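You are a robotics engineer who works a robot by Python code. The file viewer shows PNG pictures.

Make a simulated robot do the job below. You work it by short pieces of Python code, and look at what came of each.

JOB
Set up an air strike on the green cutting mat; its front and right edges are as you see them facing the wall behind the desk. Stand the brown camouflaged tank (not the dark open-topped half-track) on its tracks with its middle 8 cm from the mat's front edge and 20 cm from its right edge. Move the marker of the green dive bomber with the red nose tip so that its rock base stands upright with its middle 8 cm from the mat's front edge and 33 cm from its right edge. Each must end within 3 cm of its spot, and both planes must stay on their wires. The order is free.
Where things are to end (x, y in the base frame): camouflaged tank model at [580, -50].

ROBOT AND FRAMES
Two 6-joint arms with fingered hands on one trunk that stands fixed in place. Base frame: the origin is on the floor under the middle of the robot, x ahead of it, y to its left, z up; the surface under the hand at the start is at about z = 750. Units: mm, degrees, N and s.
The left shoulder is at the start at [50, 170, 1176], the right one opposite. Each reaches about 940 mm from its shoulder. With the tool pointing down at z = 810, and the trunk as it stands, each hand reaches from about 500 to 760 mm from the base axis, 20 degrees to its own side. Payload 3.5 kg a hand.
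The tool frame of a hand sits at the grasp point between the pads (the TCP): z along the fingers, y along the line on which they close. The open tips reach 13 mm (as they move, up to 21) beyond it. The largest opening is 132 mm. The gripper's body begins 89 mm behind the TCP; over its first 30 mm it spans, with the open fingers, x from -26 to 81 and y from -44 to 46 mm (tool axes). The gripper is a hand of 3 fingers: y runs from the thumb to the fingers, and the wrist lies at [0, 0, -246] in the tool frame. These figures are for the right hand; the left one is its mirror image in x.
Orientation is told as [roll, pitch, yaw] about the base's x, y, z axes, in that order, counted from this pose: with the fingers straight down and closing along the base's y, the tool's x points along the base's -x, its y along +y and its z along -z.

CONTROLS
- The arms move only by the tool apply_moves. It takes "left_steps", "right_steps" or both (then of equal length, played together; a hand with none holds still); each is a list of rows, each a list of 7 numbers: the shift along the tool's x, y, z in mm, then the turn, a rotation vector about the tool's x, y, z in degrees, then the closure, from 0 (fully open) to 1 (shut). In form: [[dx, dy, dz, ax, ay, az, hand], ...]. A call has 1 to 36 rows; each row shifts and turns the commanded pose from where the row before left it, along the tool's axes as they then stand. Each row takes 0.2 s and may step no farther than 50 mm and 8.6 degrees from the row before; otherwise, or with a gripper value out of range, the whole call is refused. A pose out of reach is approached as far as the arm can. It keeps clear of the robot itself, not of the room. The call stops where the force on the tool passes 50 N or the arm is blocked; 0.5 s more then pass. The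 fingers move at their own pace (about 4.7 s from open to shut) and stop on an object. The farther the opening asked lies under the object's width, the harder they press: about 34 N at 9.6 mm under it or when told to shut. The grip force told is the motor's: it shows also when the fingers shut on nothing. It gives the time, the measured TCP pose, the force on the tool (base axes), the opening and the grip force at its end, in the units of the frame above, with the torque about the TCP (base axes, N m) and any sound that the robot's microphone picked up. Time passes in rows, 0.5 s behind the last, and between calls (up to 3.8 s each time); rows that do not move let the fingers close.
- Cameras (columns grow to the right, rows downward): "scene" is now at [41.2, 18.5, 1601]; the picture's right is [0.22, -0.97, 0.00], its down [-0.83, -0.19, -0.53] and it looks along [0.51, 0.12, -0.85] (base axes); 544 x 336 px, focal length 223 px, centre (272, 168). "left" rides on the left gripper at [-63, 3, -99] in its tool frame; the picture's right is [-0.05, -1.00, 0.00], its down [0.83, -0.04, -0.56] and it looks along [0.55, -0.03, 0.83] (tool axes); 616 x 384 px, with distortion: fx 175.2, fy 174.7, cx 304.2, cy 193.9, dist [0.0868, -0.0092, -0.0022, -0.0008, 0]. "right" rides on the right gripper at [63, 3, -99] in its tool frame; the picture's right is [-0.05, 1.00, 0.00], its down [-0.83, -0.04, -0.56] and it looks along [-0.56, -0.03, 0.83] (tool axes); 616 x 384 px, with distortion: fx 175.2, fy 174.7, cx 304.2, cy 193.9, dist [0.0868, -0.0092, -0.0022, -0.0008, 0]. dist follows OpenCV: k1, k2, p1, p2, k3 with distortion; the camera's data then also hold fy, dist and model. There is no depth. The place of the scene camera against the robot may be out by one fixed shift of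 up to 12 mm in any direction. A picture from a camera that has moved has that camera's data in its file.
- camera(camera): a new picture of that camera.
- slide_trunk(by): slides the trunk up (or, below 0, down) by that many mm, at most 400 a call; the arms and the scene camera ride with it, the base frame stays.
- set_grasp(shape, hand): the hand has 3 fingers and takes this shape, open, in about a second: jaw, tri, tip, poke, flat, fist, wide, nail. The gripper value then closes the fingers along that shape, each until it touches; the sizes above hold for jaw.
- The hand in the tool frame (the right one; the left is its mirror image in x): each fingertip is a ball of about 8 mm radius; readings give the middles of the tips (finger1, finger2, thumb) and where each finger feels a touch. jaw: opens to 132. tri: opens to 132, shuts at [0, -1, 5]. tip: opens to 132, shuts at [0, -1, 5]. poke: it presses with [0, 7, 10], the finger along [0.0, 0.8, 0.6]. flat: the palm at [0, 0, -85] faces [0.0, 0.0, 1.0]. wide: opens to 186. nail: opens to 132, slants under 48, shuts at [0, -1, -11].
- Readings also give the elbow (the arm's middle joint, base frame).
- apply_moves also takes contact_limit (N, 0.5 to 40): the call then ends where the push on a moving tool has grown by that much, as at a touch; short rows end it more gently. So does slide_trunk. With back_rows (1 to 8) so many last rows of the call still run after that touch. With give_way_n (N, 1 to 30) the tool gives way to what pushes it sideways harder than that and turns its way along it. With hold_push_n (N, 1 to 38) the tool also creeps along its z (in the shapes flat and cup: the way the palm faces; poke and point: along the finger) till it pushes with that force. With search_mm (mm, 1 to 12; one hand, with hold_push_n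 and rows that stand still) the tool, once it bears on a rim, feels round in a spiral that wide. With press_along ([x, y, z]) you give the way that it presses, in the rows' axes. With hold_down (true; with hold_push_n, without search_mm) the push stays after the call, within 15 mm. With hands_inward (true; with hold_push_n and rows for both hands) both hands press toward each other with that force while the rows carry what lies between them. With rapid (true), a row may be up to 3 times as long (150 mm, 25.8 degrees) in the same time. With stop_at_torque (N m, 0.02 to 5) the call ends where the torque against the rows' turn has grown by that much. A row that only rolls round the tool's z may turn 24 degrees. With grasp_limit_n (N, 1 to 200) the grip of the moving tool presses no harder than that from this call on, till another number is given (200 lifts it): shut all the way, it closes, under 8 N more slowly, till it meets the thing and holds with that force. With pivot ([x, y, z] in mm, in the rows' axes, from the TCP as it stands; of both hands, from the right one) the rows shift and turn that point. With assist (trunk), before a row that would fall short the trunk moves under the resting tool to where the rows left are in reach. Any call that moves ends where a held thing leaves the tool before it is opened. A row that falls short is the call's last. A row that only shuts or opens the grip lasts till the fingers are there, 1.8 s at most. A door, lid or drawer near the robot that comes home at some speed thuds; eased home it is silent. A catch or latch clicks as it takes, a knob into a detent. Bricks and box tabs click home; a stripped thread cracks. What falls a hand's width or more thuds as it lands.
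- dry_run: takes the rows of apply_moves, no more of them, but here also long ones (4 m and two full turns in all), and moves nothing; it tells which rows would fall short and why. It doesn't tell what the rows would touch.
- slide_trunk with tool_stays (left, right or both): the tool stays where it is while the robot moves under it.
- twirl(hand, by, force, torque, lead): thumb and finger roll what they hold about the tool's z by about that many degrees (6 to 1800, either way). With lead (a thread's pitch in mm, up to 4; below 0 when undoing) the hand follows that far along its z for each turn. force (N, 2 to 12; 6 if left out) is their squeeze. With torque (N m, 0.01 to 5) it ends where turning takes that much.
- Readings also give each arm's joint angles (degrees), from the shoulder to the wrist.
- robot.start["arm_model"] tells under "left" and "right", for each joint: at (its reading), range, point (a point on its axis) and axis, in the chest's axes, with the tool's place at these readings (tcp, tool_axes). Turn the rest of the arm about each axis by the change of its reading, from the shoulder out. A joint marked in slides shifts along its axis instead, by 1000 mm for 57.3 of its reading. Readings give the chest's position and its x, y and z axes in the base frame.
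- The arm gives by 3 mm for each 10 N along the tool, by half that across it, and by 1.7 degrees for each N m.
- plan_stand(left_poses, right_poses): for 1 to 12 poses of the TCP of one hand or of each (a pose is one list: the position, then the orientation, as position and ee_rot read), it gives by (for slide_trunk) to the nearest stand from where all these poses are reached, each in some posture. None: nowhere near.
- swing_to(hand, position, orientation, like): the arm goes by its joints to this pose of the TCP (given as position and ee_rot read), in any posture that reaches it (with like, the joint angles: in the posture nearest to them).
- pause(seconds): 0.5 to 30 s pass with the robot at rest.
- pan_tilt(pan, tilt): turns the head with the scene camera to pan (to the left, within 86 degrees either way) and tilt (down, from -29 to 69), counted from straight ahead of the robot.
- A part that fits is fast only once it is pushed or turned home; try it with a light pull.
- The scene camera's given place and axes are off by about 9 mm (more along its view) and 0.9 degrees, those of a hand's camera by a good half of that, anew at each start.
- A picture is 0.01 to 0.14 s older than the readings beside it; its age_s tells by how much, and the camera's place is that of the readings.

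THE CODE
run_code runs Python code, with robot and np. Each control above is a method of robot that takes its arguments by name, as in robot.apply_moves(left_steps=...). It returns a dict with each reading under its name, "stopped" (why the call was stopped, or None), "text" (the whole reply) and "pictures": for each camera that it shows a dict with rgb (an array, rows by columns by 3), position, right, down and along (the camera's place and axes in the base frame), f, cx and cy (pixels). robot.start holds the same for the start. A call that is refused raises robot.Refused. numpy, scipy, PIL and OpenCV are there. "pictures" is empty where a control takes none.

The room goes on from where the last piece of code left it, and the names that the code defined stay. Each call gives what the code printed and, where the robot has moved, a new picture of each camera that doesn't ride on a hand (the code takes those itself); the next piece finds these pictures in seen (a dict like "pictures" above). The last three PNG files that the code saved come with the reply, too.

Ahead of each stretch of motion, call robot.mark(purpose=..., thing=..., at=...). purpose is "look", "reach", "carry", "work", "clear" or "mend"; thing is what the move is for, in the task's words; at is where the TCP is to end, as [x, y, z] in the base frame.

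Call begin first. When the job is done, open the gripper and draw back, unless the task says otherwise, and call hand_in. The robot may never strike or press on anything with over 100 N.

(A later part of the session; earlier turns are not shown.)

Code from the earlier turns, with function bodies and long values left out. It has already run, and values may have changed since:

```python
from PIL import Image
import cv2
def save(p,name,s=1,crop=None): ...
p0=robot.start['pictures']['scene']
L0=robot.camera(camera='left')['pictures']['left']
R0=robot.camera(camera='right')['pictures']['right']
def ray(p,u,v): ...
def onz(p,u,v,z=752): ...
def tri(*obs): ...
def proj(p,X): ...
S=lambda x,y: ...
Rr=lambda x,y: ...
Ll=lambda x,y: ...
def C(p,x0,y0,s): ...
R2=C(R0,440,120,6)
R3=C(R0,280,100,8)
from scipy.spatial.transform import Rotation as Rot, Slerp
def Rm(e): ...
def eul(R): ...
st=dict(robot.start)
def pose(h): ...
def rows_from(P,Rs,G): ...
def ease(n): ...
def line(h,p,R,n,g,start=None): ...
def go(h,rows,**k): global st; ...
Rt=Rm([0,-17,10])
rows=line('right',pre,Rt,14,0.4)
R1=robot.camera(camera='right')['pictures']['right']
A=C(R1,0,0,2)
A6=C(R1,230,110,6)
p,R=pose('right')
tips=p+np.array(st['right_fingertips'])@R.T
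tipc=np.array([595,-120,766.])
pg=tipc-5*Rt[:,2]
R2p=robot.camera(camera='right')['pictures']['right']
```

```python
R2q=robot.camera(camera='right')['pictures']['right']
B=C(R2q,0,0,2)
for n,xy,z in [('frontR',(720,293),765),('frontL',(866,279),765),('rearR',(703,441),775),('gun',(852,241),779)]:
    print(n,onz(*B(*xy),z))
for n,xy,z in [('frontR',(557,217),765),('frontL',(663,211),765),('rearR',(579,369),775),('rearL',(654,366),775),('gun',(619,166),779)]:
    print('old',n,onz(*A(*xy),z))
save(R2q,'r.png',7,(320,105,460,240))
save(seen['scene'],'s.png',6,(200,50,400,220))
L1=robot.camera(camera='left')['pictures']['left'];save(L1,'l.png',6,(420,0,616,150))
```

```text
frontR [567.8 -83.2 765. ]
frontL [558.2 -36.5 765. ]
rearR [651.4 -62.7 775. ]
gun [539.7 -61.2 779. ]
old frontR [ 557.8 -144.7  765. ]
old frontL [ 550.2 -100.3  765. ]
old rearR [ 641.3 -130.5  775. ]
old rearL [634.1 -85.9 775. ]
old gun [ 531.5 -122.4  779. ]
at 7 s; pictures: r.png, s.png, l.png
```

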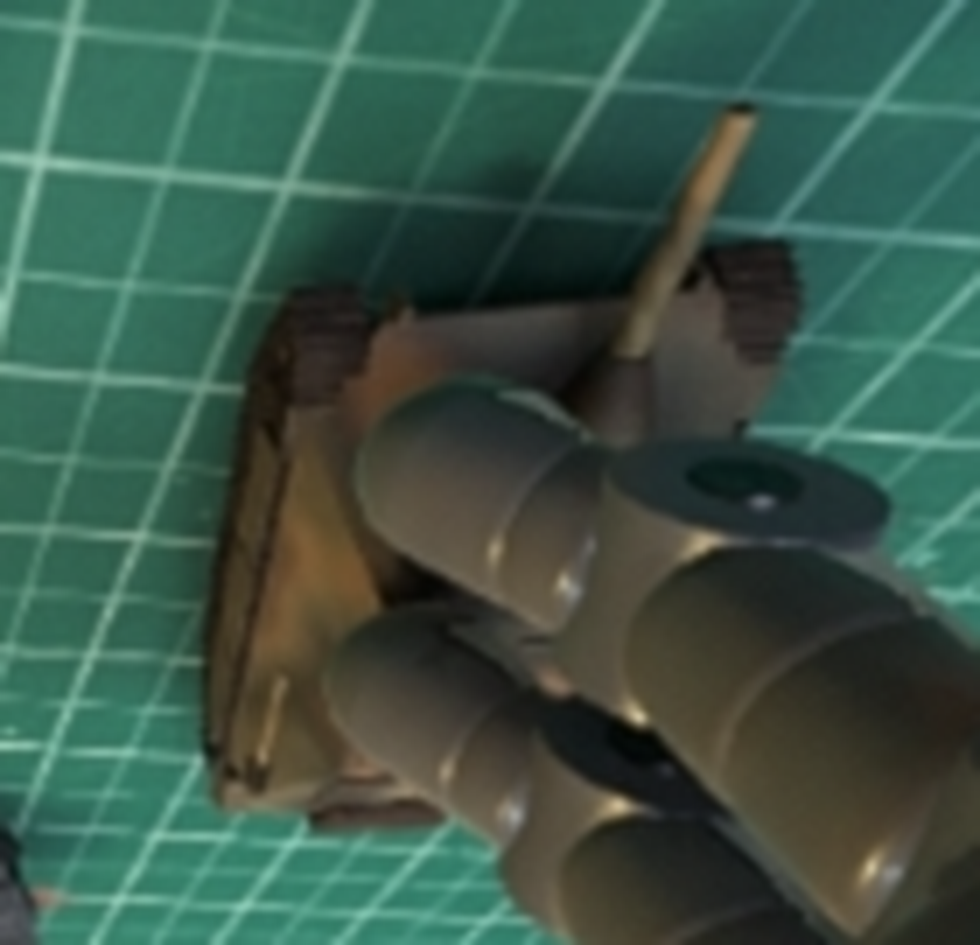

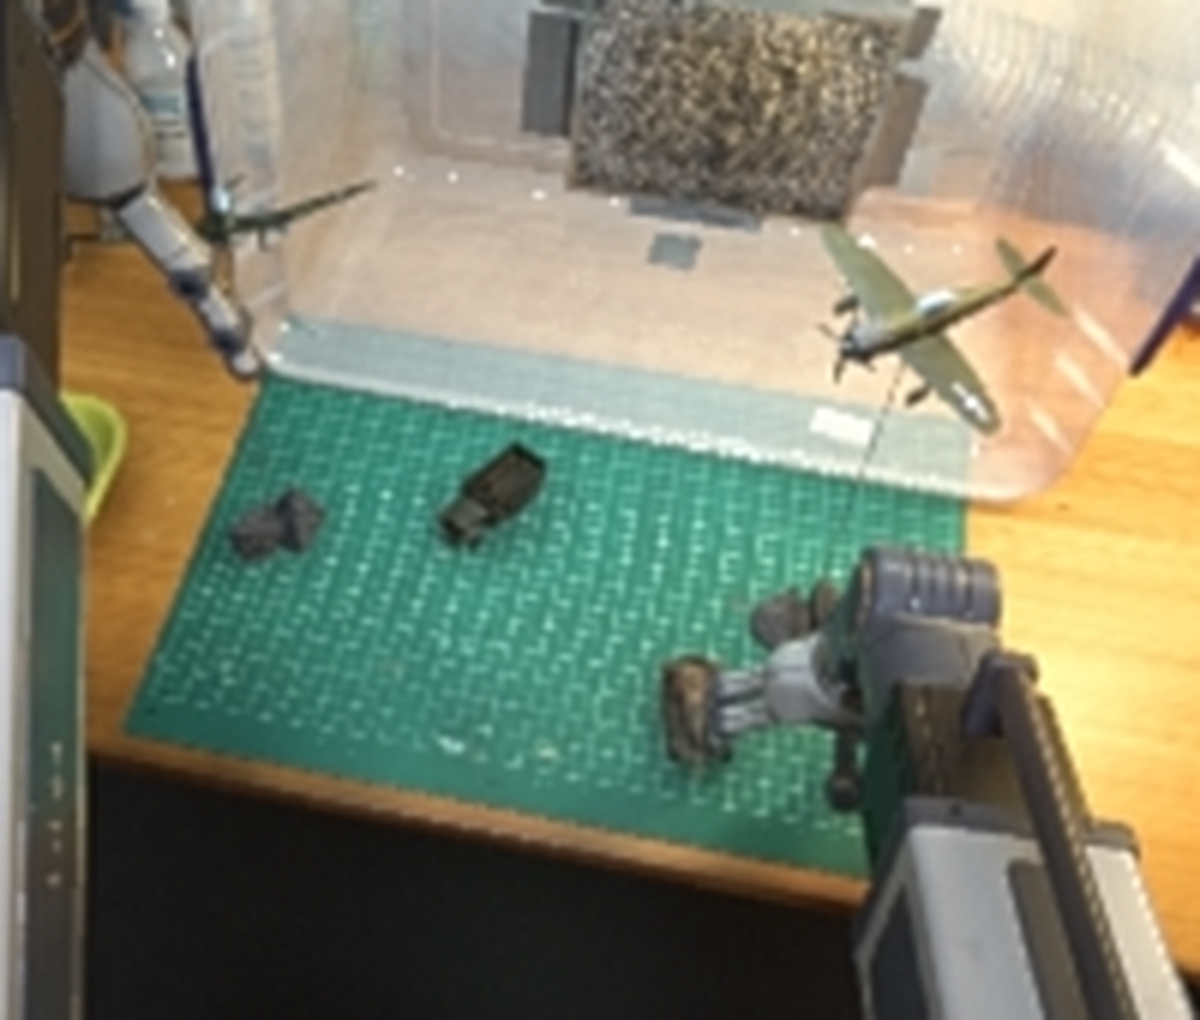

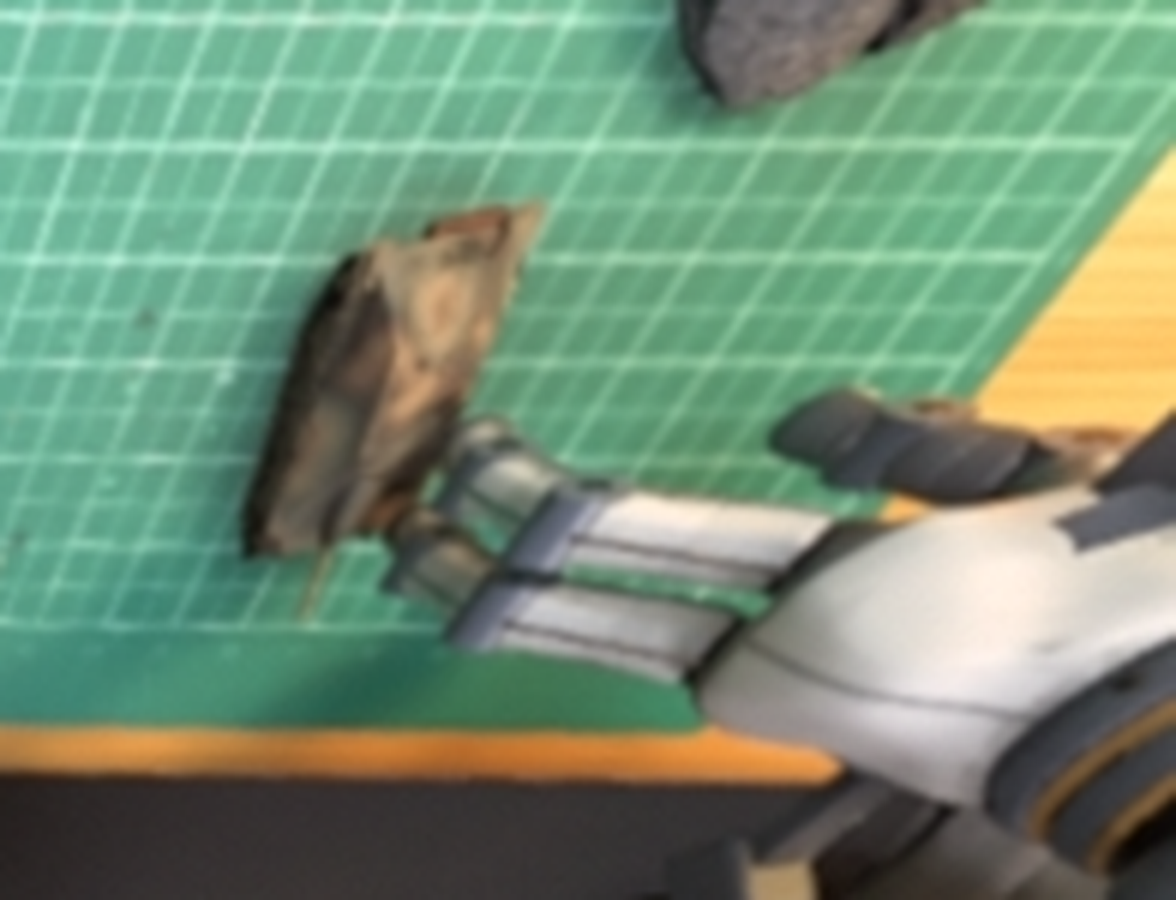

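```python
from math import comb
def bez(h,ctrl,R,n,g,start=None,ret=False):
    p0_,R0_=start or pose(h);s=ease(n);c=[p0_]+[np.array(x,float) for x in ctrl];m=len(c)-1
    P=[sum(comb(m,i)*k**i*(1-k)**(m-i)*c[i] for i in range(m+1)) for k in s]
    Rs=Slerp([0,1],Rot.from_matrix([R0_,R]))(s).as_matrix()
    G=[g]*(n+1) if np.isscalar(g) else g
    return (rows_from(P,Rs,G),P,Rs) if ret else rows_from(P,Rs,G)
Rt=Rm([0,-17,13]);tipc=np.array([604,-56,766.]);pg=tipc-5*Rt[:,2]
p,_=pose('right');pre=pg-38*Rt[:,2]
rows,P,_=bez('right',[p+[-5,-3,40],pre+[-6,-12,28],pre],Rt,10,0.4,ret=True)
print(np.array(P))
robot.mark(purpose='mend',thing='brown camouflaged tank',at=[float(x) for x in pre])
go('right',rows)
R3p=robot.camera(camera='right')['pictures']['right'];save(R3p,'r.png',2)
```

```text
[[ 584.8 -119.9  794. ]
 [ 584.4 -120.   797.3]
 [ 583.6 -119.2  805.2]
 [ 583.  -115.1  814.6]
 [ 583.1 -106.7  822.2]
 [ 584.2  -95.   826.1]
 [ 585.9  -82.2  825.4]
 [ 588.   -71.3  821.1]
 [ 589.9  -63.8  814.9]
 [ 591.2  -59.9  809.4]
 [ 591.8  -58.8  807.1]]
time_s: 9.3
right_position: [592.8, -61.0, 806.0]
right_ee_rot: [-0.5, -17.2, 13.3]
right_wrist_force: [0.9, 0.3, 0.0]
right_moment: [-0.01, -0.02, 0.0]
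right_gripper_width: 79.0
right_finger_force: 0.0
right_shape: jaw
right_fingertips: [[12.1, 46.8, 6.2], [-12.0, 47.7, 4.7], [-0.3, -49.2, 4.4]]
right_joint angles: [-11.4, 74.5, 0.0, 4.4, -0.1, -57.2, -91.8]
right_elbow: [428.5, -94.5, 1071.0]
right joints allow a turn about the tool's z of: [260.0, -80.0]
trunk travel left (down, up): [-661.0, 49.0]
chest position: [-0.2, 1.3, 1175.0]
chest axes: [[1.0, 0.0, -0.0009], [0.0, 1.0, -0.0003], [0.0009, 0.0003, 1.0]]
head pan, tilt: [12.9, 58.1]
at 9 s; pictures: scene, r.png
```

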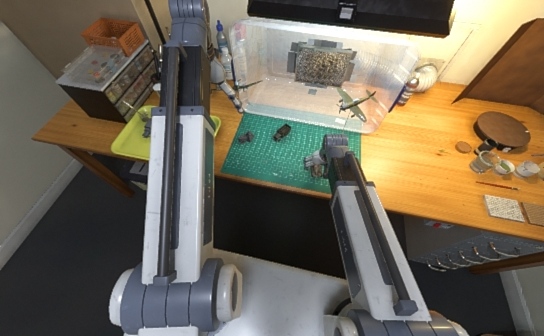

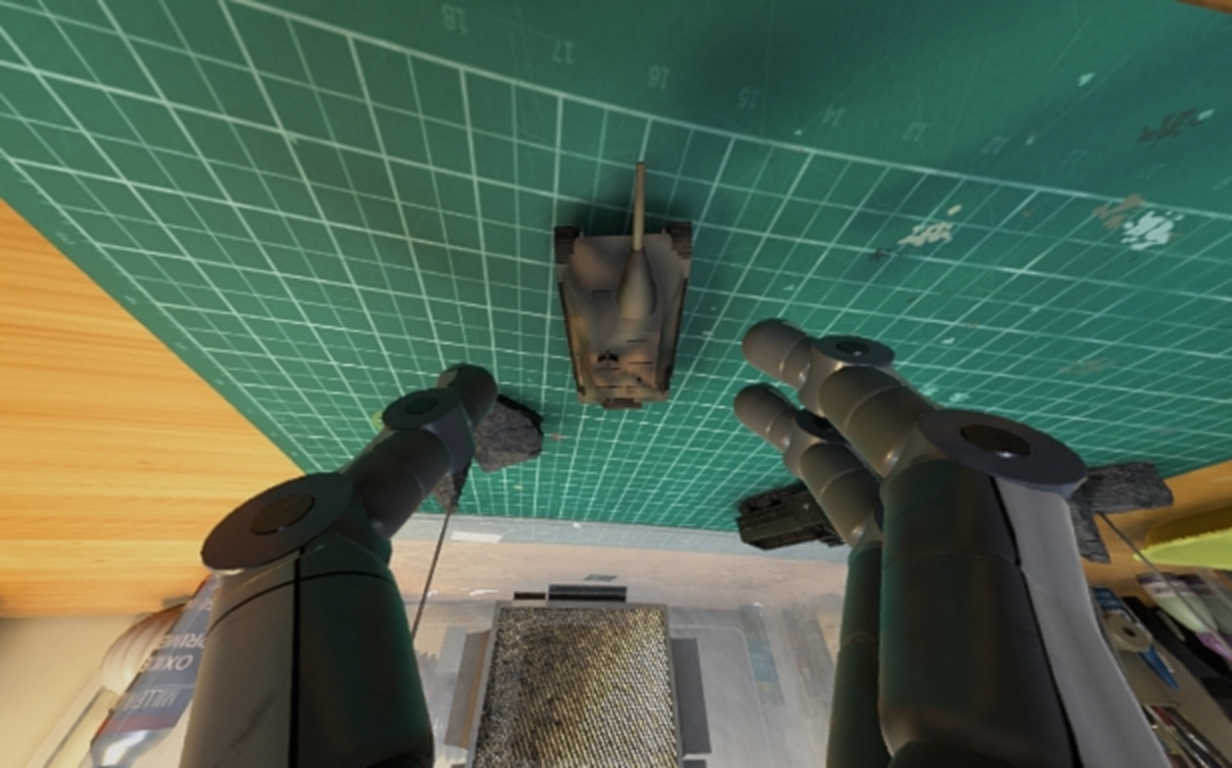

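```python
D=C(R3p,0,0,2)
c=np.array([onz(*D(*xy),z) for xy,z in [((555,227),765),((691,222),765),((579,404),775),((668,401),775)]]);print(c,c.mean(0))
robot.mark(purpose='reach',thing='brown camouflaged tank',at=[float(x) for x in pg])
r=go('right',line('right',pg,Rt,6,0.4,start=(pre,Rt)),contact_limit=5)
R4=robot.camera(camera='right')['pictures']['right'];save(R4,'r.png',2)
```

```text
[[566.6 -83.3 765. ]
 [557.2 -38.9 765. ]
 [651.5 -65.4 775. ]
 [641.1 -20.9 775. ]] [604.1 -52.1 770. ]
time_s: 11.5
right_position: [603.2, -58.0, 770.6]
right_ee_rot: [-0.4, -17.2, 13.3]
right_wrist_force: [-0.7, 0.8, 2.6]
right_moment: [0.12, 0.06, 0.04]
right_gripper_width: 79.1
right_finger_force: 0.0
right_shape: jaw
right_fingertips: [[12.2, 47.2, 5.3], [-12.0, 47.7, 4.7], [-0.3, -49.2, 4.4]]
right_touch: [[16.1, 50.2, 14.4], -, -]
right_joint angles: [-11.3, 71.1, 0.0, 5.6, 0.2, -53.8, -92.0]
right_elbow: [438.4, -93.0, 1040.8]
right joints allow a turn about the tool's z of: [260.0, -80.0]
trunk travel left (down, up): [-661.0, 49.0]
chest position: [-0.4, 1.3, 1175.0]
chest axes: [[1.0, 0.0, -0.0006], [0.0, 1.0, -0.0003], [0.0006, 0.0003, 1.0]]
head pan, tilt: [12.9, 58.1]
at 11 s; pictures: scene, r.png
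```

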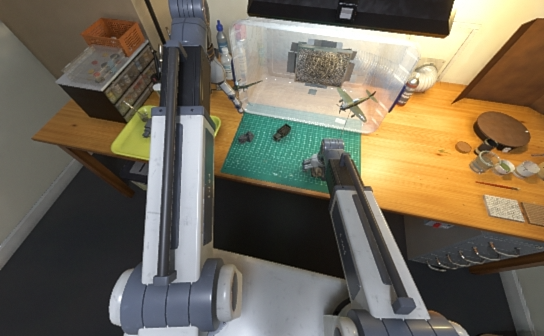

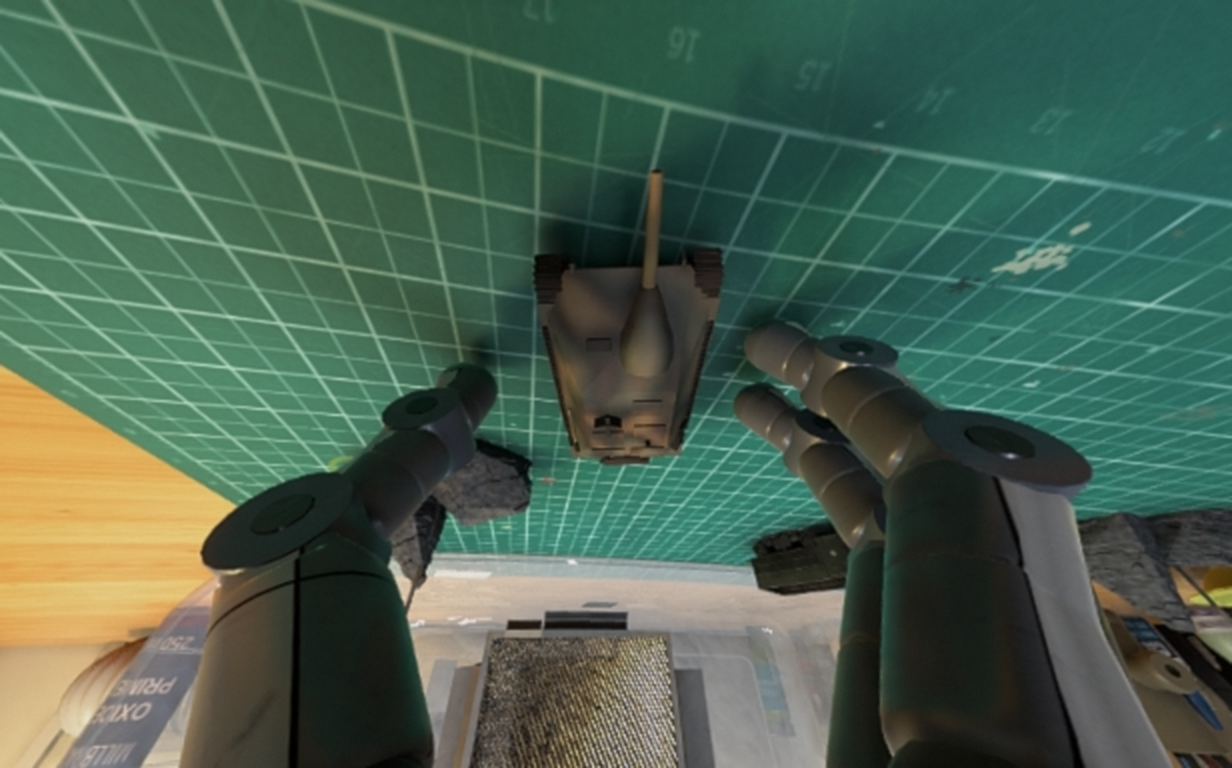

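```python
up=(Rt.T@np.array([0,0.5,2.0])).tolist()
r=go('right',[up+[0,0,0,1],[0]*6+[1],[0]*6+[1],[0]*6+[1],[0]*6+[1],[0]*6+[1],[0]*6+[1]],grasp_limit_n=8)
R5=robot.camera(camera='right')['pictures']['right'];save(R5,'r.png',2)
```

```text
time_s: 13.3
right_position: [602.9, -57.9, 772.1]
right_ee_rot: [-0.5, -17.1, 13.1]
right_wrist_force: [0.7, 0.8, 0.3]
right_mean force: [-0.08, 0.11, 0.15]
right_moment: [0.03, 0.02, 0.01]
right_gripper_width: 39.4
right_finger_force: 4.9
right_shape: jaw
right_fingertips: [[11.6, 28.2, 6.2], [-12.2, 27.8, 6.5], [0.4, -30.8, 5.0]]
right_touch: [[12.4, 22.2, 6.0], [-11.3, 22.2, 8.7], [-0.7, -23.0, 5.3]]
right_joint angles: [-11.5, 71.2, 0.0, 5.6, 0.1, -54.1, -91.7]
right_elbow: [437.4, -92.9, 1043.5]
right joints allow a turn about the tool's z of: [260.0, -80.0]
trunk travel left (down, up): [-661.0, 49.0]
chest position: [-0.2, 1.4, 1175.0]
chest axes: [[1.0, 0.0, -0.0008], [0.0, 1.0, -0.0003], [0.0008, 0.0003, 1.0]]
head pan, tilt: [12.9, 58.1]
at 13 s; pictures: scene, r.png
```

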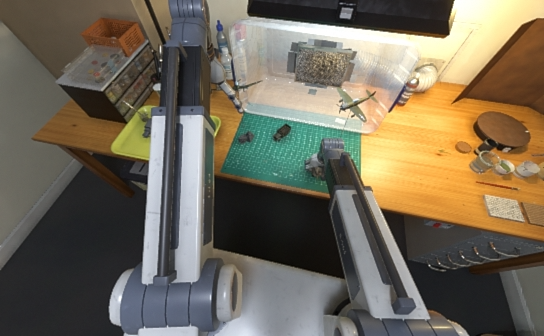

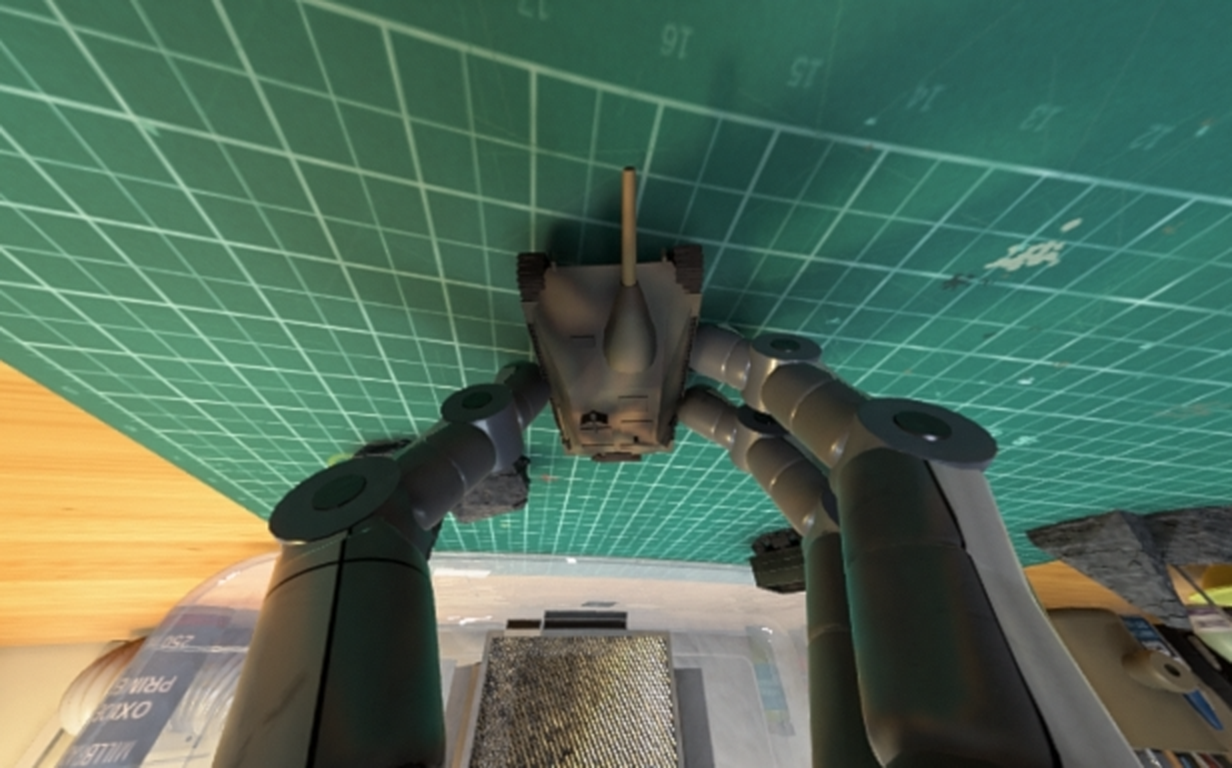

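```python
p,R=pose('right');q=p+[-21,8,-0.3]
robot.mark(purpose='carry',thing='brown camouflaged tank',at=[float(x) for x in q])
r=go('right',bez('right',[p+[0,0,15],q+[0,0,15],q],R,9,1),contact_limit=6)
R6=robot.camera(camera='right')['pictures']['right'];save(R6,'r.png',2)
```

```text
time_s: 15.4
right_position: [581.8, -49.9, 773.7]
right_ee_rot: [-0.4, -17.2, 13.2]
right_wrist_force: [-1.0, -0.7, 3.0]
right_moment: [0.11, -0.08, -0.01]
right_gripper_width: 40.5
right_finger_force: 7.6
right_shape: jaw
right_fingertips: [[11.5, 27.7, 4.8], [-11.7, 26.0, 4.8], [-0.5, -28.5, 3.8]]
right_touch: [[10.1, 21.6, 5.1], [-10.0, 22.0, 7.7], [-0.5, -22.6, 4.3]]
right_joint angles: [-12.9, 70.6, 0.0, 4.6, -0.4, -53.3, -90.1]
right_elbow: [421.4, -85.6, 1043.6]
right joints allow a turn about the tool's z of: [260.0, -80.0]
trunk travel left (down, up): [-661.0, 49.0]
chest position: [-0.5, 1.3, 1175.0]
chest axes: [[1.0, 0.0, -0.0006], [0.0, 1.0, -0.0003], [0.0006, 0.0003, 1.0]]
head pan, tilt: [12.9, 58.1]
at 15 s; pictures: scene, r.png
```

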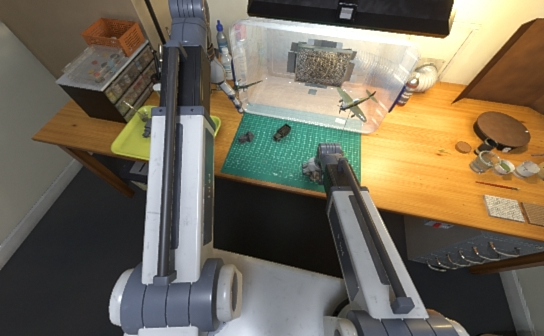

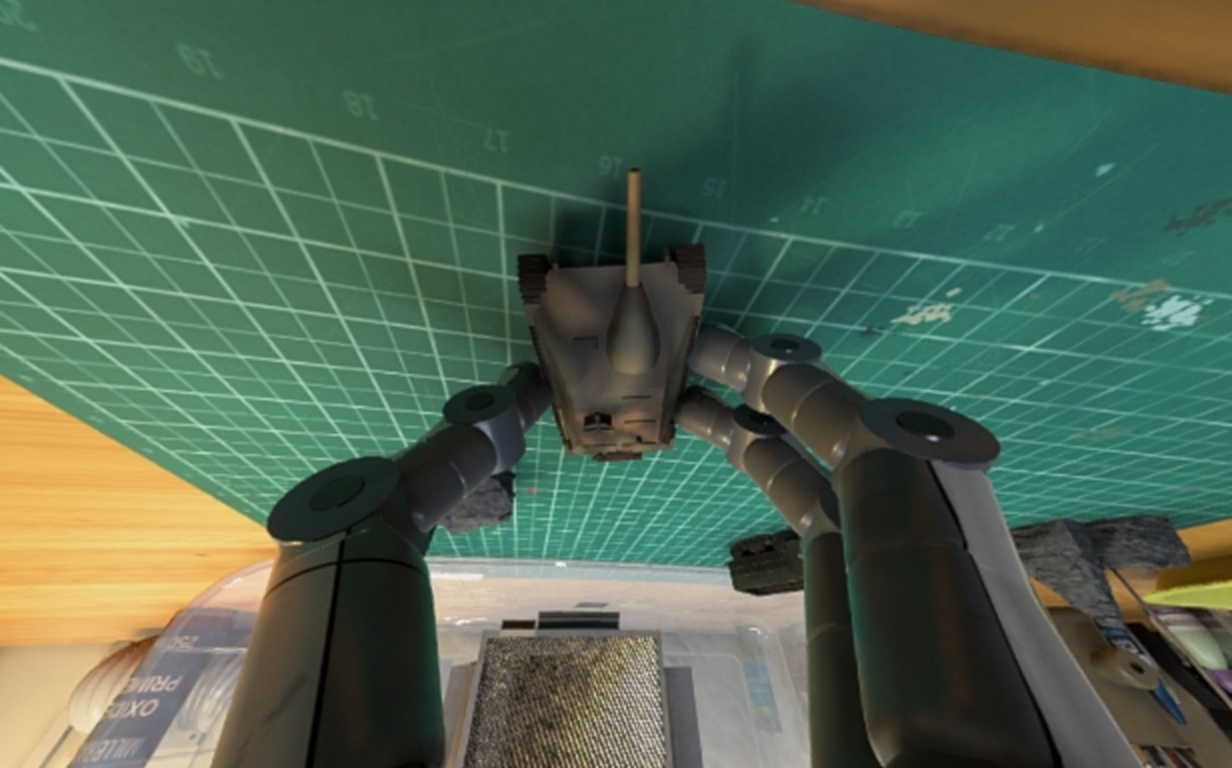

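```python
from scipy.optimize import least_squares
def fix(p,c):
    M=np.stack([p['right'],p['down'],p['along']],1);M2=M@Rot.from_rotvec(c[3:6],degrees=True).as_matrix()
    q=dict(p);q['position']=p['position']+M@c[:3];q['right'],q['down'],q['along']=M2.T;return q
gobs=[(R1,{23:(287,97),22:(374,115),21:(450,130),20:(521,143),19:(587,154),18:(651,163),17:(711,171),16:(771,178),'c':(980,240),'w':(1156,227),'s':(738,301)}),
(R2q,{23:(122,69),22:(264,100),21:(383,124),20:(488,143),19:(583,159),18:(672,171),17:(756,182),16:(839,191),15:(921,198),14:(1002,204),'c':(1112,270)}),
(R3p,{19:(351,37),18:(462,69),17:(560,95),16:(650,117),15:(733,135),14:(812,151),'c':(928,236),'w':(1147,231),'p':(556,437)}),
(R4,{18:(388,30),17:(540,73),16:(669,106),15:(785,132),14:(893,152),'c':(1035,259),'p':(548,481)}),
(R6,{20:(60,76),19:(234,120),18:(378,155),17:(500,183),14:(789,238),'c':(925,314),'w':(1170,312),'p':(531,490)}),
(R0,{23:(561,228),'c':(808,229),'w':(877,213),'FR':(546,193),'FL':(1172,135),'s':(718.5,272.6)})]
lobs={'c':(831,190),'w':(767,199),'FR':(1076,244),'FL':(562,229),23:(1090,210),'s':(943,143)}
sobs={'c':(545,750),'w':(450,744),'FR':(962,897),'FL':(122,733),'s':(687,729)}
keys=['c','w','s','p','FR','FL']
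def PT(x,k):
    if isinstance(k,int): return np.array([x[18],x[19]+(23-k)*x[20],752])
    i=21+2*keys.index(k);return np.array([x[i],x[i+1],752])
def res(x):
    o=[]
    for p,d in gobs:
        q=fix(p,x[:6])
        for k,uv in d.items(): o+=list(proj(q,PT(x,k))[0]-((np.array(uv)+.5)/2-.5))
    q=fix(L0,x[6:12])
    for k,uv in lobs.items(): o+=list(proj(q,PT(x,k))[0]-((np.array(uv)+.5)/2-.5))
    q=fix(p0,x[12:18])
    for k,uv in sobs.items(): o+=list(2*(proj(q,PT(x,k))[0]-np.array(S(*uv)[1:])))
    o+=list(.7*x[:18]/np.array([3,3,4,.4,.4,.4]*2+[7,7,9,.6,.6,.6]))
    return np.array(o)
x0=np.r_[np.zeros(18),536,-237,25.4,555,45,555,110,598,-47,710,-85,500,-250,500,350]
sol=least_squares(res,x0);x=sol.x;cR,cL,cS=x[:6],x[6:12],x[12:18]
print(cR,cL,cS,x[18:],np.sqrt(np.mean(sol.fun**2)))
W=[]
for p in (R0,R1,R3p,R6):
    q=fix(p,cR);o=q['position'];t=np.array([700,298,775.]);a=t-o;dist=np.linalg.norm(a);a/=dist
    W.append(q)
def look(q,t,half=70,n=560):
    o=q['position'];a=np.array(t,float)-o;dist=np.linalg.norm(a);a/=dist
    r_=np.cross(a,[0,0,1.]);r_/=np.linalg.norm(r_);d_=np.cross(a,r_)
    f=dist*n/2/half;u,v=np.meshgrid(np.arange(n),np.arange(n))
    X=o+100*(a+((u-n/2)/f)[...,None]*r_+((v-n/2)/f)[...,None]*d_)
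    m=proj(q,X.reshape(-1,3)).reshape(n,n,2).astype(np.float32)
    return dict(rgb=cv2.remap(q['rgb'],m[...,0],m[...,1],cv2.INTER_CUBIC),position=o,right=r_,down=d_,along=a,f=f,cx=n/2,cy=n/2)
gam=lambda im,g=.65:(255*(im/255.)**g).astype(np.uint8)
V=[look(q,[700,298,775]) for q in (fix(p0,cS),fix(R0,cR),fix(R1,cR),fix(R6,cR))]
Image.fromarray(gam(np.vstack([np.hstack([V[0]['rgb'],V[1]['rgb']]),np.hstack([V[2]['rgb'],V[3]['rgb']])]))).save('v.png')
for v in V: print(v['position'],v['along']*100)
```

```text
[ 1.6 -5.9  1.2  1.   0.1 -0.1] [-2.6  1.4  1.  -0.2 -0.2 -0.2] [ 1.1 -1.5 17.   0.3  0.1  0.4] [ 530.  -233.7   25.1  547.4   48.3  537.4  117.3  588.2  -46.1  705.8
  -73.4  493.9 -246.7  496.   353.5] 1.2311543672245076
[  51.4   19.7 1587.4] [ 60.3  25.9 -75.5]
[ 463.  -175.1 1199.4] [ 34.9  69.7 -62.6]
[ 481.2 -133.   913.3] [ 43.5  85.7 -27.5]
[491.8 -63.2 845.3] [ 49.2  85.4 -16.6]
at 15 s; pictures: v.png
```

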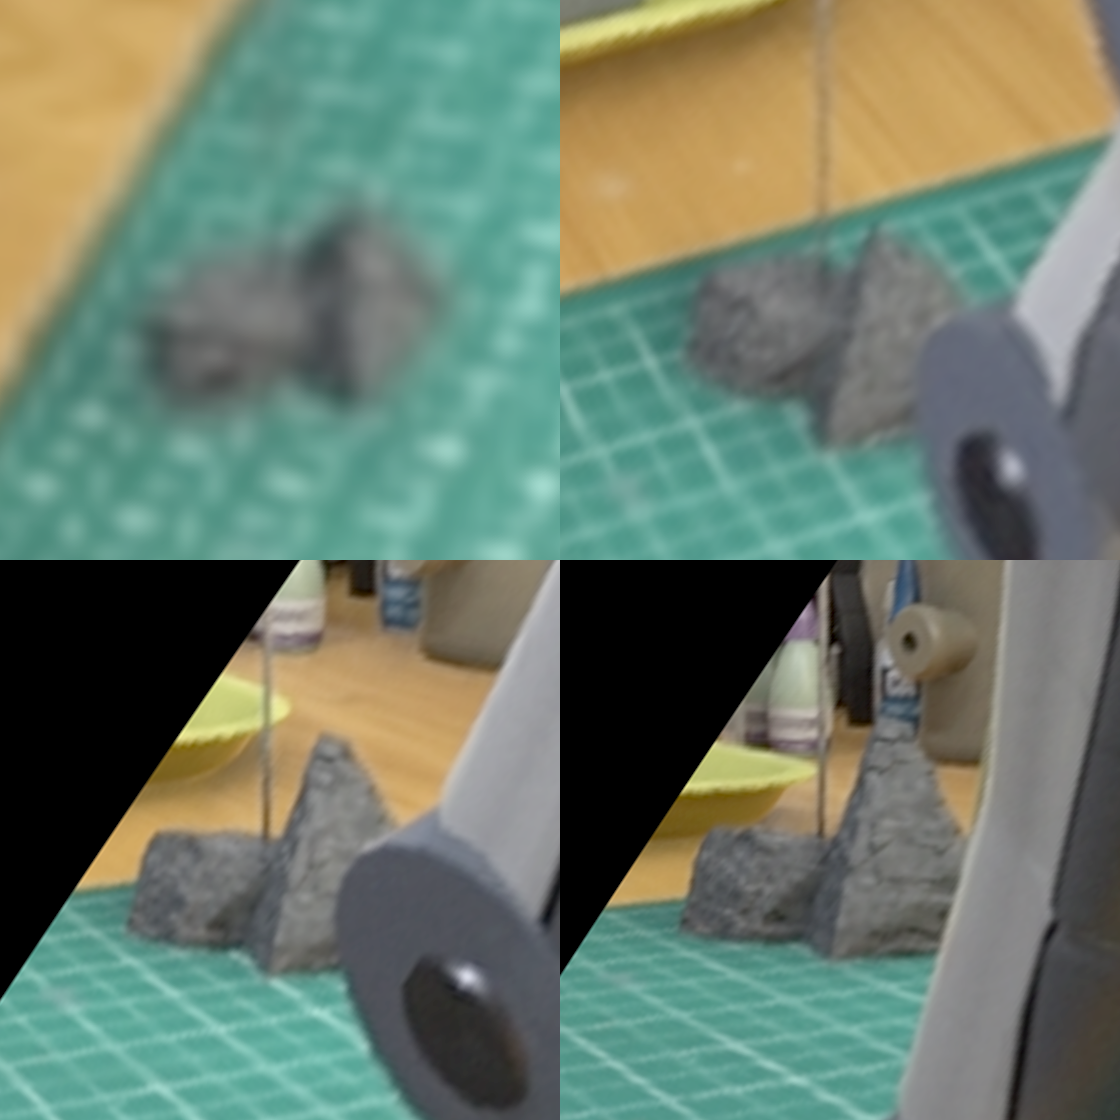

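```python
V+= [look(fix(q,cR),[700,298,775]) for q in (R2q,R5,R3p)]
V.append(look(fix(L0,cL),[700,298,775]))
Image.fromarray(gam(np.vstack([np.hstack([V[4]['rgb'],V[5]['rgb']]),np.hstack([V[6]['rgb'],V[7]['rgb']])]))).save('v.png')
print('B near',tri((V[0],345,405),(V[1],270,445),(V[2],272,412),(V[3],275,395)))
print('apex',tri((V[0],355,205),(V[1],315,228),(V[2],328,175),(V[3],335,165)))
print('A left',tri((V[1],125,355),(V[2],127,370),(V[3],122,372)))
print('A topleft',tri((V[1],150,275),(V[2],152,273),(V[3],150,270)))
for xy in [(135,335),(160,395),(185,412),(250,400),(275,375),(345,405),(450,297)]: print(xy,onz(V[0],*xy))
for xy in [(125,355),(150,380),(190,395),(245,400),(270,445),(355,432)]: print('R0',xy,onz(V[1],*xy))
for xy in [(170,290),(200,260),(290,245)]: print('far',xy,onz(V[0],*xy,772))
am=robot.start['arm_model']
def fk(h,q):
    m=am[h];T=np.eye(4)
    for i in range(7):
        a=np.array(m['axis'][i]);d=q[i]-m['at'][i];M=np.eye(4)
        if m['slides'][i]: M[:3,3]=a*d*1000/57.3
        elif a.any():
            M[:3,:3]=Rot.from_rotvec(a*d,degrees=True).as_matrix();pt=np.array(m['point'][i]);M[:3,3]=pt-M[:3,:3]@pt
        T=T@M
    return T[:3,:3]@m['tcp']+T[:3,3]+st['chest position'],T[:3,:3]@np.array(m['tool_axes']).T
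def ik(h,p,R,q0):
    def f(q):
        a,b=fk(h,q);return np.r_[a-p,5*Rot.from_matrix(b@R.T).as_rotvec(degrees=True),q[2]]
    return least_squares(f,np.array(q0,float)).x
for az in (-80,-65,-55,-40,0,20,35,50):
    for th in (25,35):
        print(az,th,ik('left',[695,305,772],Rm([0,th,az+180]),[20,75,0,10,0,-50,250+az-360*(az>-50)]))
```

```text
B near (array([684.7, 272.6, 751.1]), [2.7, 3.6, 0.5, 1.6])
apex (array([702.9, 279.3, 805.3]), [1.9, 3.1, 0.4, 1.3])
A left (array([663.9, 313.6, 752.3]), [0.2, 0.7, 0.4])
A topleft (array([670.5, 311. , 777.7]), [0.2, 0.5, 0.4])
(135, 335) [686.8 332.5 752. ]
(160, 395) [671.3 318.5 752. ]
(185, 412) [668.7 310.5 752. ]
(250, 400) [678.7 297.1 752. ]
(275, 375) [688.7 294.5 752. ]
(345, 405) [686.6 274.5 752. ]
(450, 297) [730.2 263.6 752. ]
R0 (125, 355) [663.9 314.  752. ]
R0 (150, 380) [665.5 302.3 752. ]
R0 (190, 395) [672.1 292.6 752. ]
R0 (245, 400) [683.6 284.7 752. ]
R0 (270, 445) [681.7 267.  752. ]
R0 (355, 432) [702.6 261.9 752. ]
far (170, 290) [688.5 323.  772. ]
far (200, 260) [700.6 320.2 772. ]
far (290, 245) [714.2 301.3 772. ]
-80 25 [ 20.6  74.9  -0.   15.8  24.9 -80.8 164.1]
-80 35 [ 23.7  73.4   0.   16.6  34.1 -84.1 159.4]
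-65 25 [ 20.7  74.3  -0.   14.3  26.  -74.1 177.1]
-65 35 [ 24.1  72.5  -0.   14.5  36.4 -75.2 170.5]
-55 25 [ 20.5  73.9  -0.   13.3  25.9 -69.3 186.2]
-55 35 [ 23.8  71.9   0.   13.2  37.1 -68.9 178.3]
-40 25 [  19.5   73.2    0.    11.9   24.3  -62.2 -158.9]
-40 35 [  22.7   70.9   -0.    11.3   36.5  -58.9 -168.7]
0 25 [  13.9   72.     0.     9.6    7.8  -48.  -107.9]
0 35 [  14.9   68.8   -0.     8.    14.6  -35.7 -114.2]
20 25 [ 10.2  72.    0.    9.5  -5.6 -47.5 -77.3]
20 35 [  9.5  68.8  -0.    7.9 -10.6 -34.7 -72.6]
35 25 [  7.5  72.3  -0.   10.  -14.6 -50.8 -55.4]
35 35 [  5.7  69.2  -0.    8.6 -25.5 -40.7 -45.4]
50 25 [  5.3  72.7  -0.   10.9 -20.9 -56.2 -36.2]
50 35 [  2.6  70.    0.    9.8 -33.5 -49.8 -25.2]
at 15 s; pictures: v.png
```

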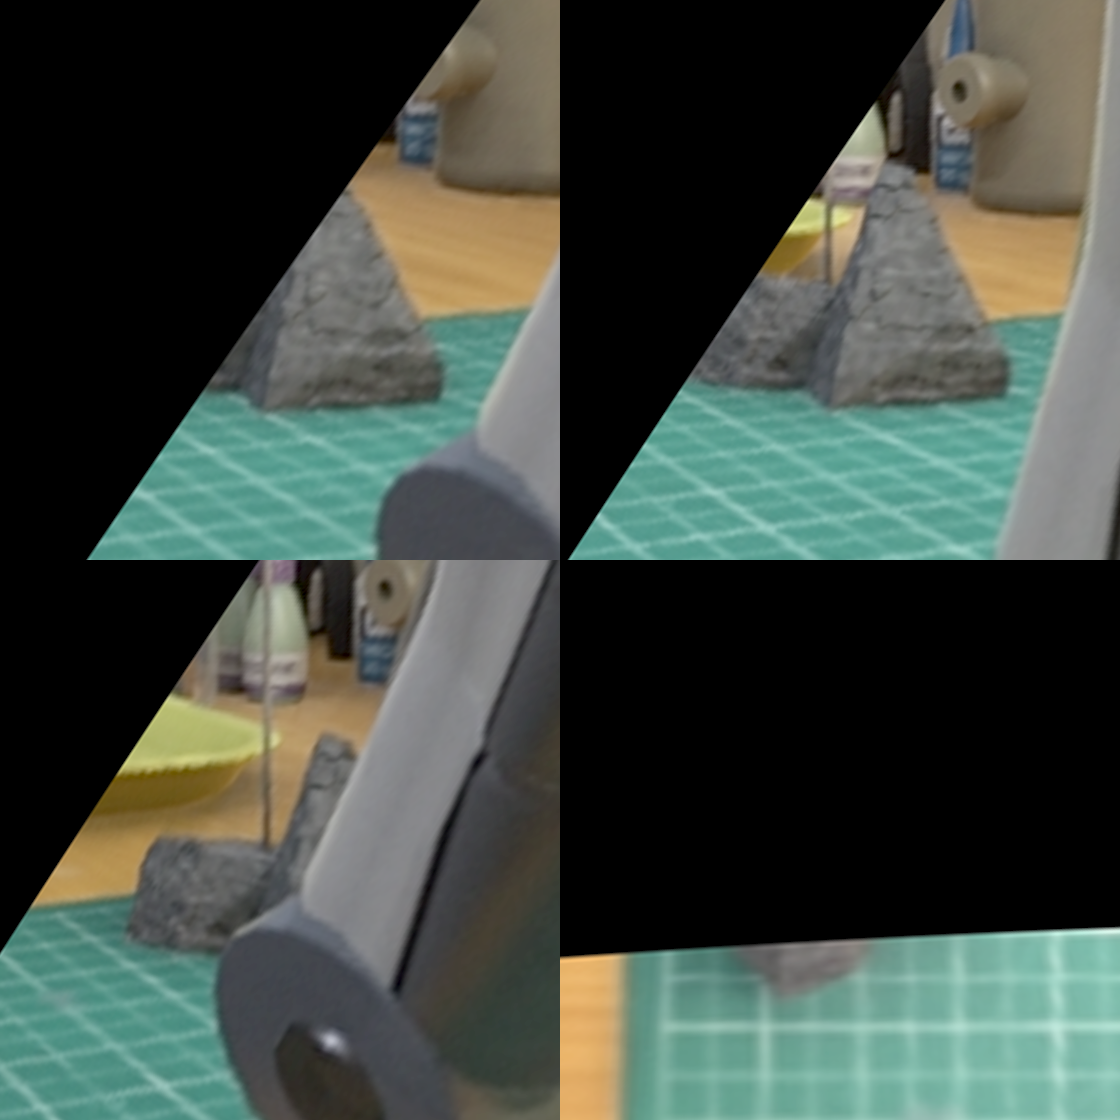

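```python
p,R=pose('right');q=np.array([545,-175,875.]);Rq=Rm([0,-32,55])
rows,P,Rs=bez('right',[p-80*R[:,2],q+[5,60,0],q],Rq,12,0.0,ret=True)
for a,b in zip(P,Rs): print(a,a-246*b[:,2])
rows[0][6]=rows[1][6]=0.45
rows=[[0]*6+[0.45]]+rows
d=robot.dry_run(right_steps=rows)['text'];print(d)
if d.startswith('every row'):
    robot.mark(purpose='clear',thing='brown camouflaged tank',at=q.tolist())
    go('right',rows)
    R7=robot.camera(camera='right')['pictures']['right'];save(R7,'r.png',2)
    V7=look(fix(R7,cR),[700,298,1070],140,800);Image.fromarray(gam(V7['rgb'],.8)).save('v.png')
```

```text
[581.8 -49.9 773.7] [ 510.6  -64.8 1008.7]
[580.4 -50.3 778.2] [ 508.5  -66.9 1012.8]
[576.9 -51.9 789.8] [ 502.9  -73.4 1023.5]
[572.  -56.  805.8] [ 495.4  -85.  1037.8]
[566.5 -63.9 823.2] [ 487.4 -102.3 1052.9]
[561.2 -75.9 839.5] [ 480.1 -125.3 1066.4]
[556.6 -91.8 853. ] [ 474.4 -152.8 1076.7]
[ 552.8 -110.1  863. ] [ 470.7 -182.8 1083.2]
[ 549.8 -129.3  869.5] [ 468.9 -212.8 1086.3]
[ 547.7 -147.1  873.1] [ 468.6 -240.  1086.7]
[ 546.2 -161.7  874.6] [ 469.2 -262.  1085.6]
[ 545.3 -171.5  875. ] [ 469.9 -276.5 1084.2]
[ 545. -175.  875.] [ 470.2 -281.8 1083.6]
every row is in reach
right fingertips at the last pose, as now bent (base frame): [[518.0, -165.0, 863.0], [532.0, -149.0, 876.0], [571.0, -190.0, 870.0]]
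time_s: 19.5
right_position: [544.9, -175.1, 873.8]
right_ee_rot: [-0.1, -32.1, 54.8]
right_wrist_force: [0.1, 0.2, 0.2]
right_moment: [0.02, 0.02, 0.02]
right_gripper_width: 130.1
right_finger_force: 0.2
right_shape: jaw
right_fingertips: [[12.7, 74.3, 4.7], [-12.8, 74.4, 5.0], [0.5, -75.5, 3.4]]
right_joint angles: [14.9, 78.0, 0.0, 1.3, 32.2, -69.1, -169.1]
right_elbow: [376.4, -255.7, 1104.3]
right joints allow a turn about the tool's z of: [340.0, 0.0]
trunk travel left (down, up): [-661.0, 49.0]
chest position: [-0.2, 1.0, 1175.0]
chest axes: [[1.0, 0.0, -0.0008], [0.0, 1.0, 0.0], [0.0008, 0.0, 1.0]]
head pan, tilt: [12.9, 58.1]
at 20 s; pictures: scene, r.png, v.png
```

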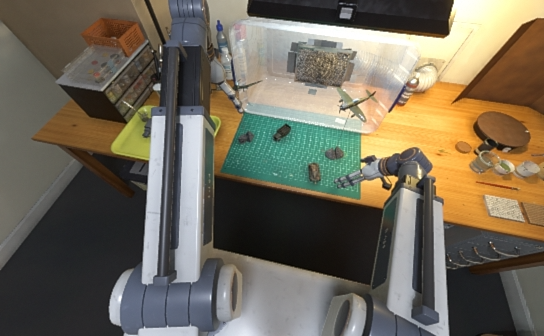

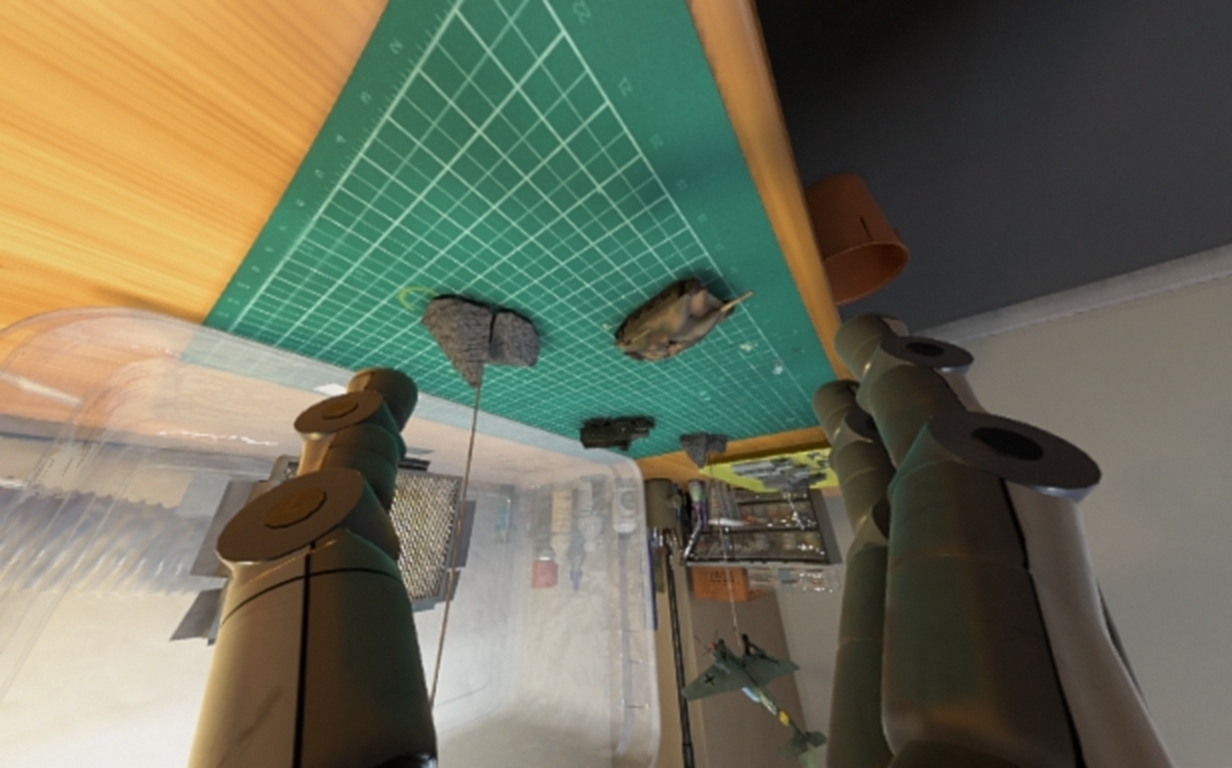

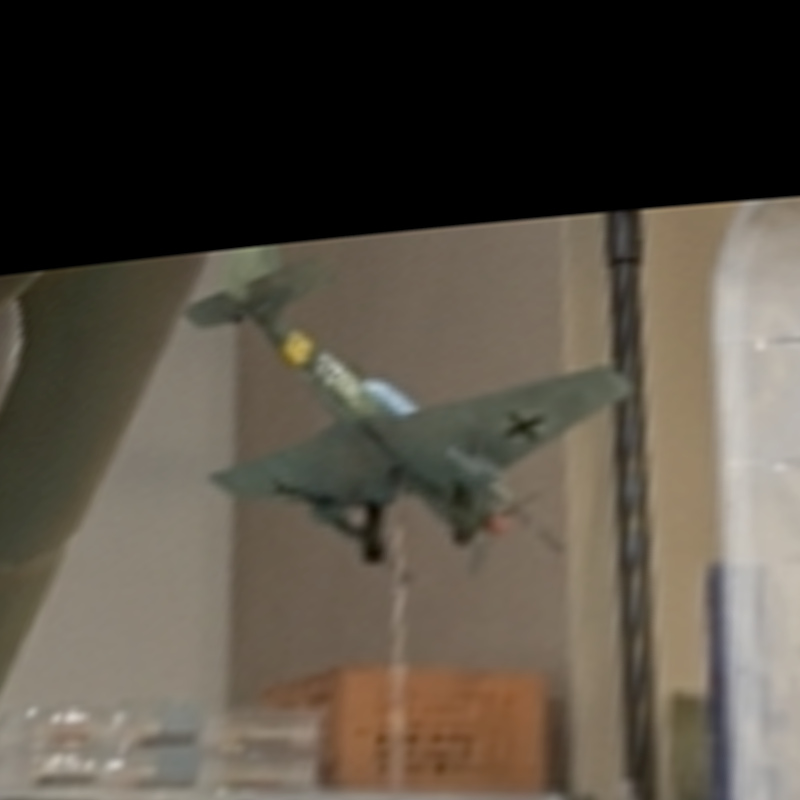

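```python
ps=fix(p0,cS);S2=C(ps,210,60,12)
print('wing',tri(S2(635,243),(V7,622,380)),'tail',tri(S2(310,345),(V7,240,300)),'wheel',tri(S2(403,372),(V7,463,540)),'canopy',tri(S2(320,285),(V7,390,395)))
r7=fix(R7,cR);E=C(r7,0,0,2)
print('tank',onz(*E(675,322),770),onz(fix(seen['scene'],cS),314,172,770),'gun',onz(*E(751,293),779))
print('halftrack',[onz(*C(ps,200,50,6)(*xy),760) for xy in [(440,515),(447,548),(475,545),(545,480),(520,445)]])
Rl=Rm([0,30,-170]);preL=np.array([650,288,835.])
def path(h,ctrl,e1,n,g):
    p,_=pose(h);e0=np.array(st[h+'_ee_rot']);s=ease(n);c=[p]+[np.array(x,float) for x in ctrl];m=len(c)-1
    P=[sum(comb(m,i)*k**i*(1-k)**(m-i)*c[i] for i in range(m+1)) for k in s]
    return P,s
n=26
v=np.minimum(1,np.minimum(np.arange(1,n+1),np.arange(n,0,-1))/4.);s=np.r_[0,np.cumsum(v)/v.sum()]
p,R_=pose('left');c=[p,np.array([520,290,980.]),np.array([580,280,880.]),preL]
P=[sum(comb(3,i)*k**i*(1-k)**(3-i)*c[i] for i in range(4)) for k in s]
ax=np.array([-np.sin(np.radians(10)),np.cos(np.radians(10)),0])
Rs=[Rot.from_rotvec(-30*k*ax,degrees=True).as_matrix()@Rm([0,0,-170*k]) for k in s];Rs[0]=R_
print(eul(Rs[-1]))
for a,b in list(zip(P,Rs))[::2]: print(a,'wrist',a-246*b[:,2],'cam',a+b@[-81,0,-104])
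rowsL=rows_from(P,Rs,[0.15]*(n+1))
print(robot.dry_run(left_steps=rowsL)['text'])
```

```text
wing (array([ 741.9,  211.4, 1061.3]), [1.7, 1.7]) tail (array([ 636.1,  277.7, 1094.1]), [1.1, 1.1]) wheel (array([ 718.1,  283.3, 1020. ]), [1.1, 1.1]) canopy (array([ 694.5,  295.4, 1070.1]), [0.9, 0.9])
tank [566.7 -62.9 770. ] [571.3 -47.5 770. ] gun [512.9 -71.  779. ]
halftrack [array([741.1, 170. , 760. ]), array([709.1, 157.3, 760. ]), array([716.8, 136.3, 760. ]), array([796.1,  93.9, 760. ]), array([829.8, 121. , 760. ])]
[  -0.   30. -170.]
[ 519.9  291.7 1122.9] wrist [ 520.3  291.3 1368.9] cam [ 601.1  291.5 1226.8]
[ 520.1  291.5 1109.1] wrist [ 516.   290.8 1355. ] cam [ 599.   283.4 1214.4]
[ 522.   290.9 1077.8] wrist [ 508.2  288.5 1323.4] cam [ 592.9  264.2 1185.7]
[ 526.5  289.9 1044. ] wrist [ 501.7  285.6 1288.8] cam [ 583.4  243.6 1153.5]
[ 533.2  288.9 1012.3] wrist [ 497.5  282.6 1255.6] cam [ 571.8  225.9 1121.5]
[542.  287.7 982.7] wrist [ 495.4  279.5 1224.1] cam [ 558.9  212.1 1089.3]
[552.7 286.7 955.2] wrist [ 495.4  276.6 1194.2] cam [ 545.8  203.3 1057. ]
[565.1 285.8 929.9] wrist [ 497.1  273.8 1166. ] cam [ 533.7  199.9 1024.8]
[579.  285.2 906.8] wrist [ 500.5  271.3 1139.5] cam [523.9 202.3 993.2]
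[594.2 284.9 886.1] wrist [ 505.3  269.3 1114.9] cam [517.4 210.2 962.9]
[610.4 285.2 867.6] wrist [ 511.4  267.7 1092.1] cam [515.4 223.3 934.9]
[627.6 286.  851.6] wrist [ 518.6  266.8 1071.3] cam [518.4 240.7 909.9]
[643.2 287.3 839.6] wrist [ 525.7  266.5 1054.7] cam [525.4 258.6 891.4]
[650. 288. 835.] wrist [ 528.9  266.6 1048. ] cam [529.7 266.8 884.6]
every row is in reach
left fingertips at the last pose, as now bent (base frame): [[655.0, 213.0, 827.0], [675.0, 217.0, 839.0], [639.0, 362.0, 834.0]]
at 20 s; pictures: scene
```

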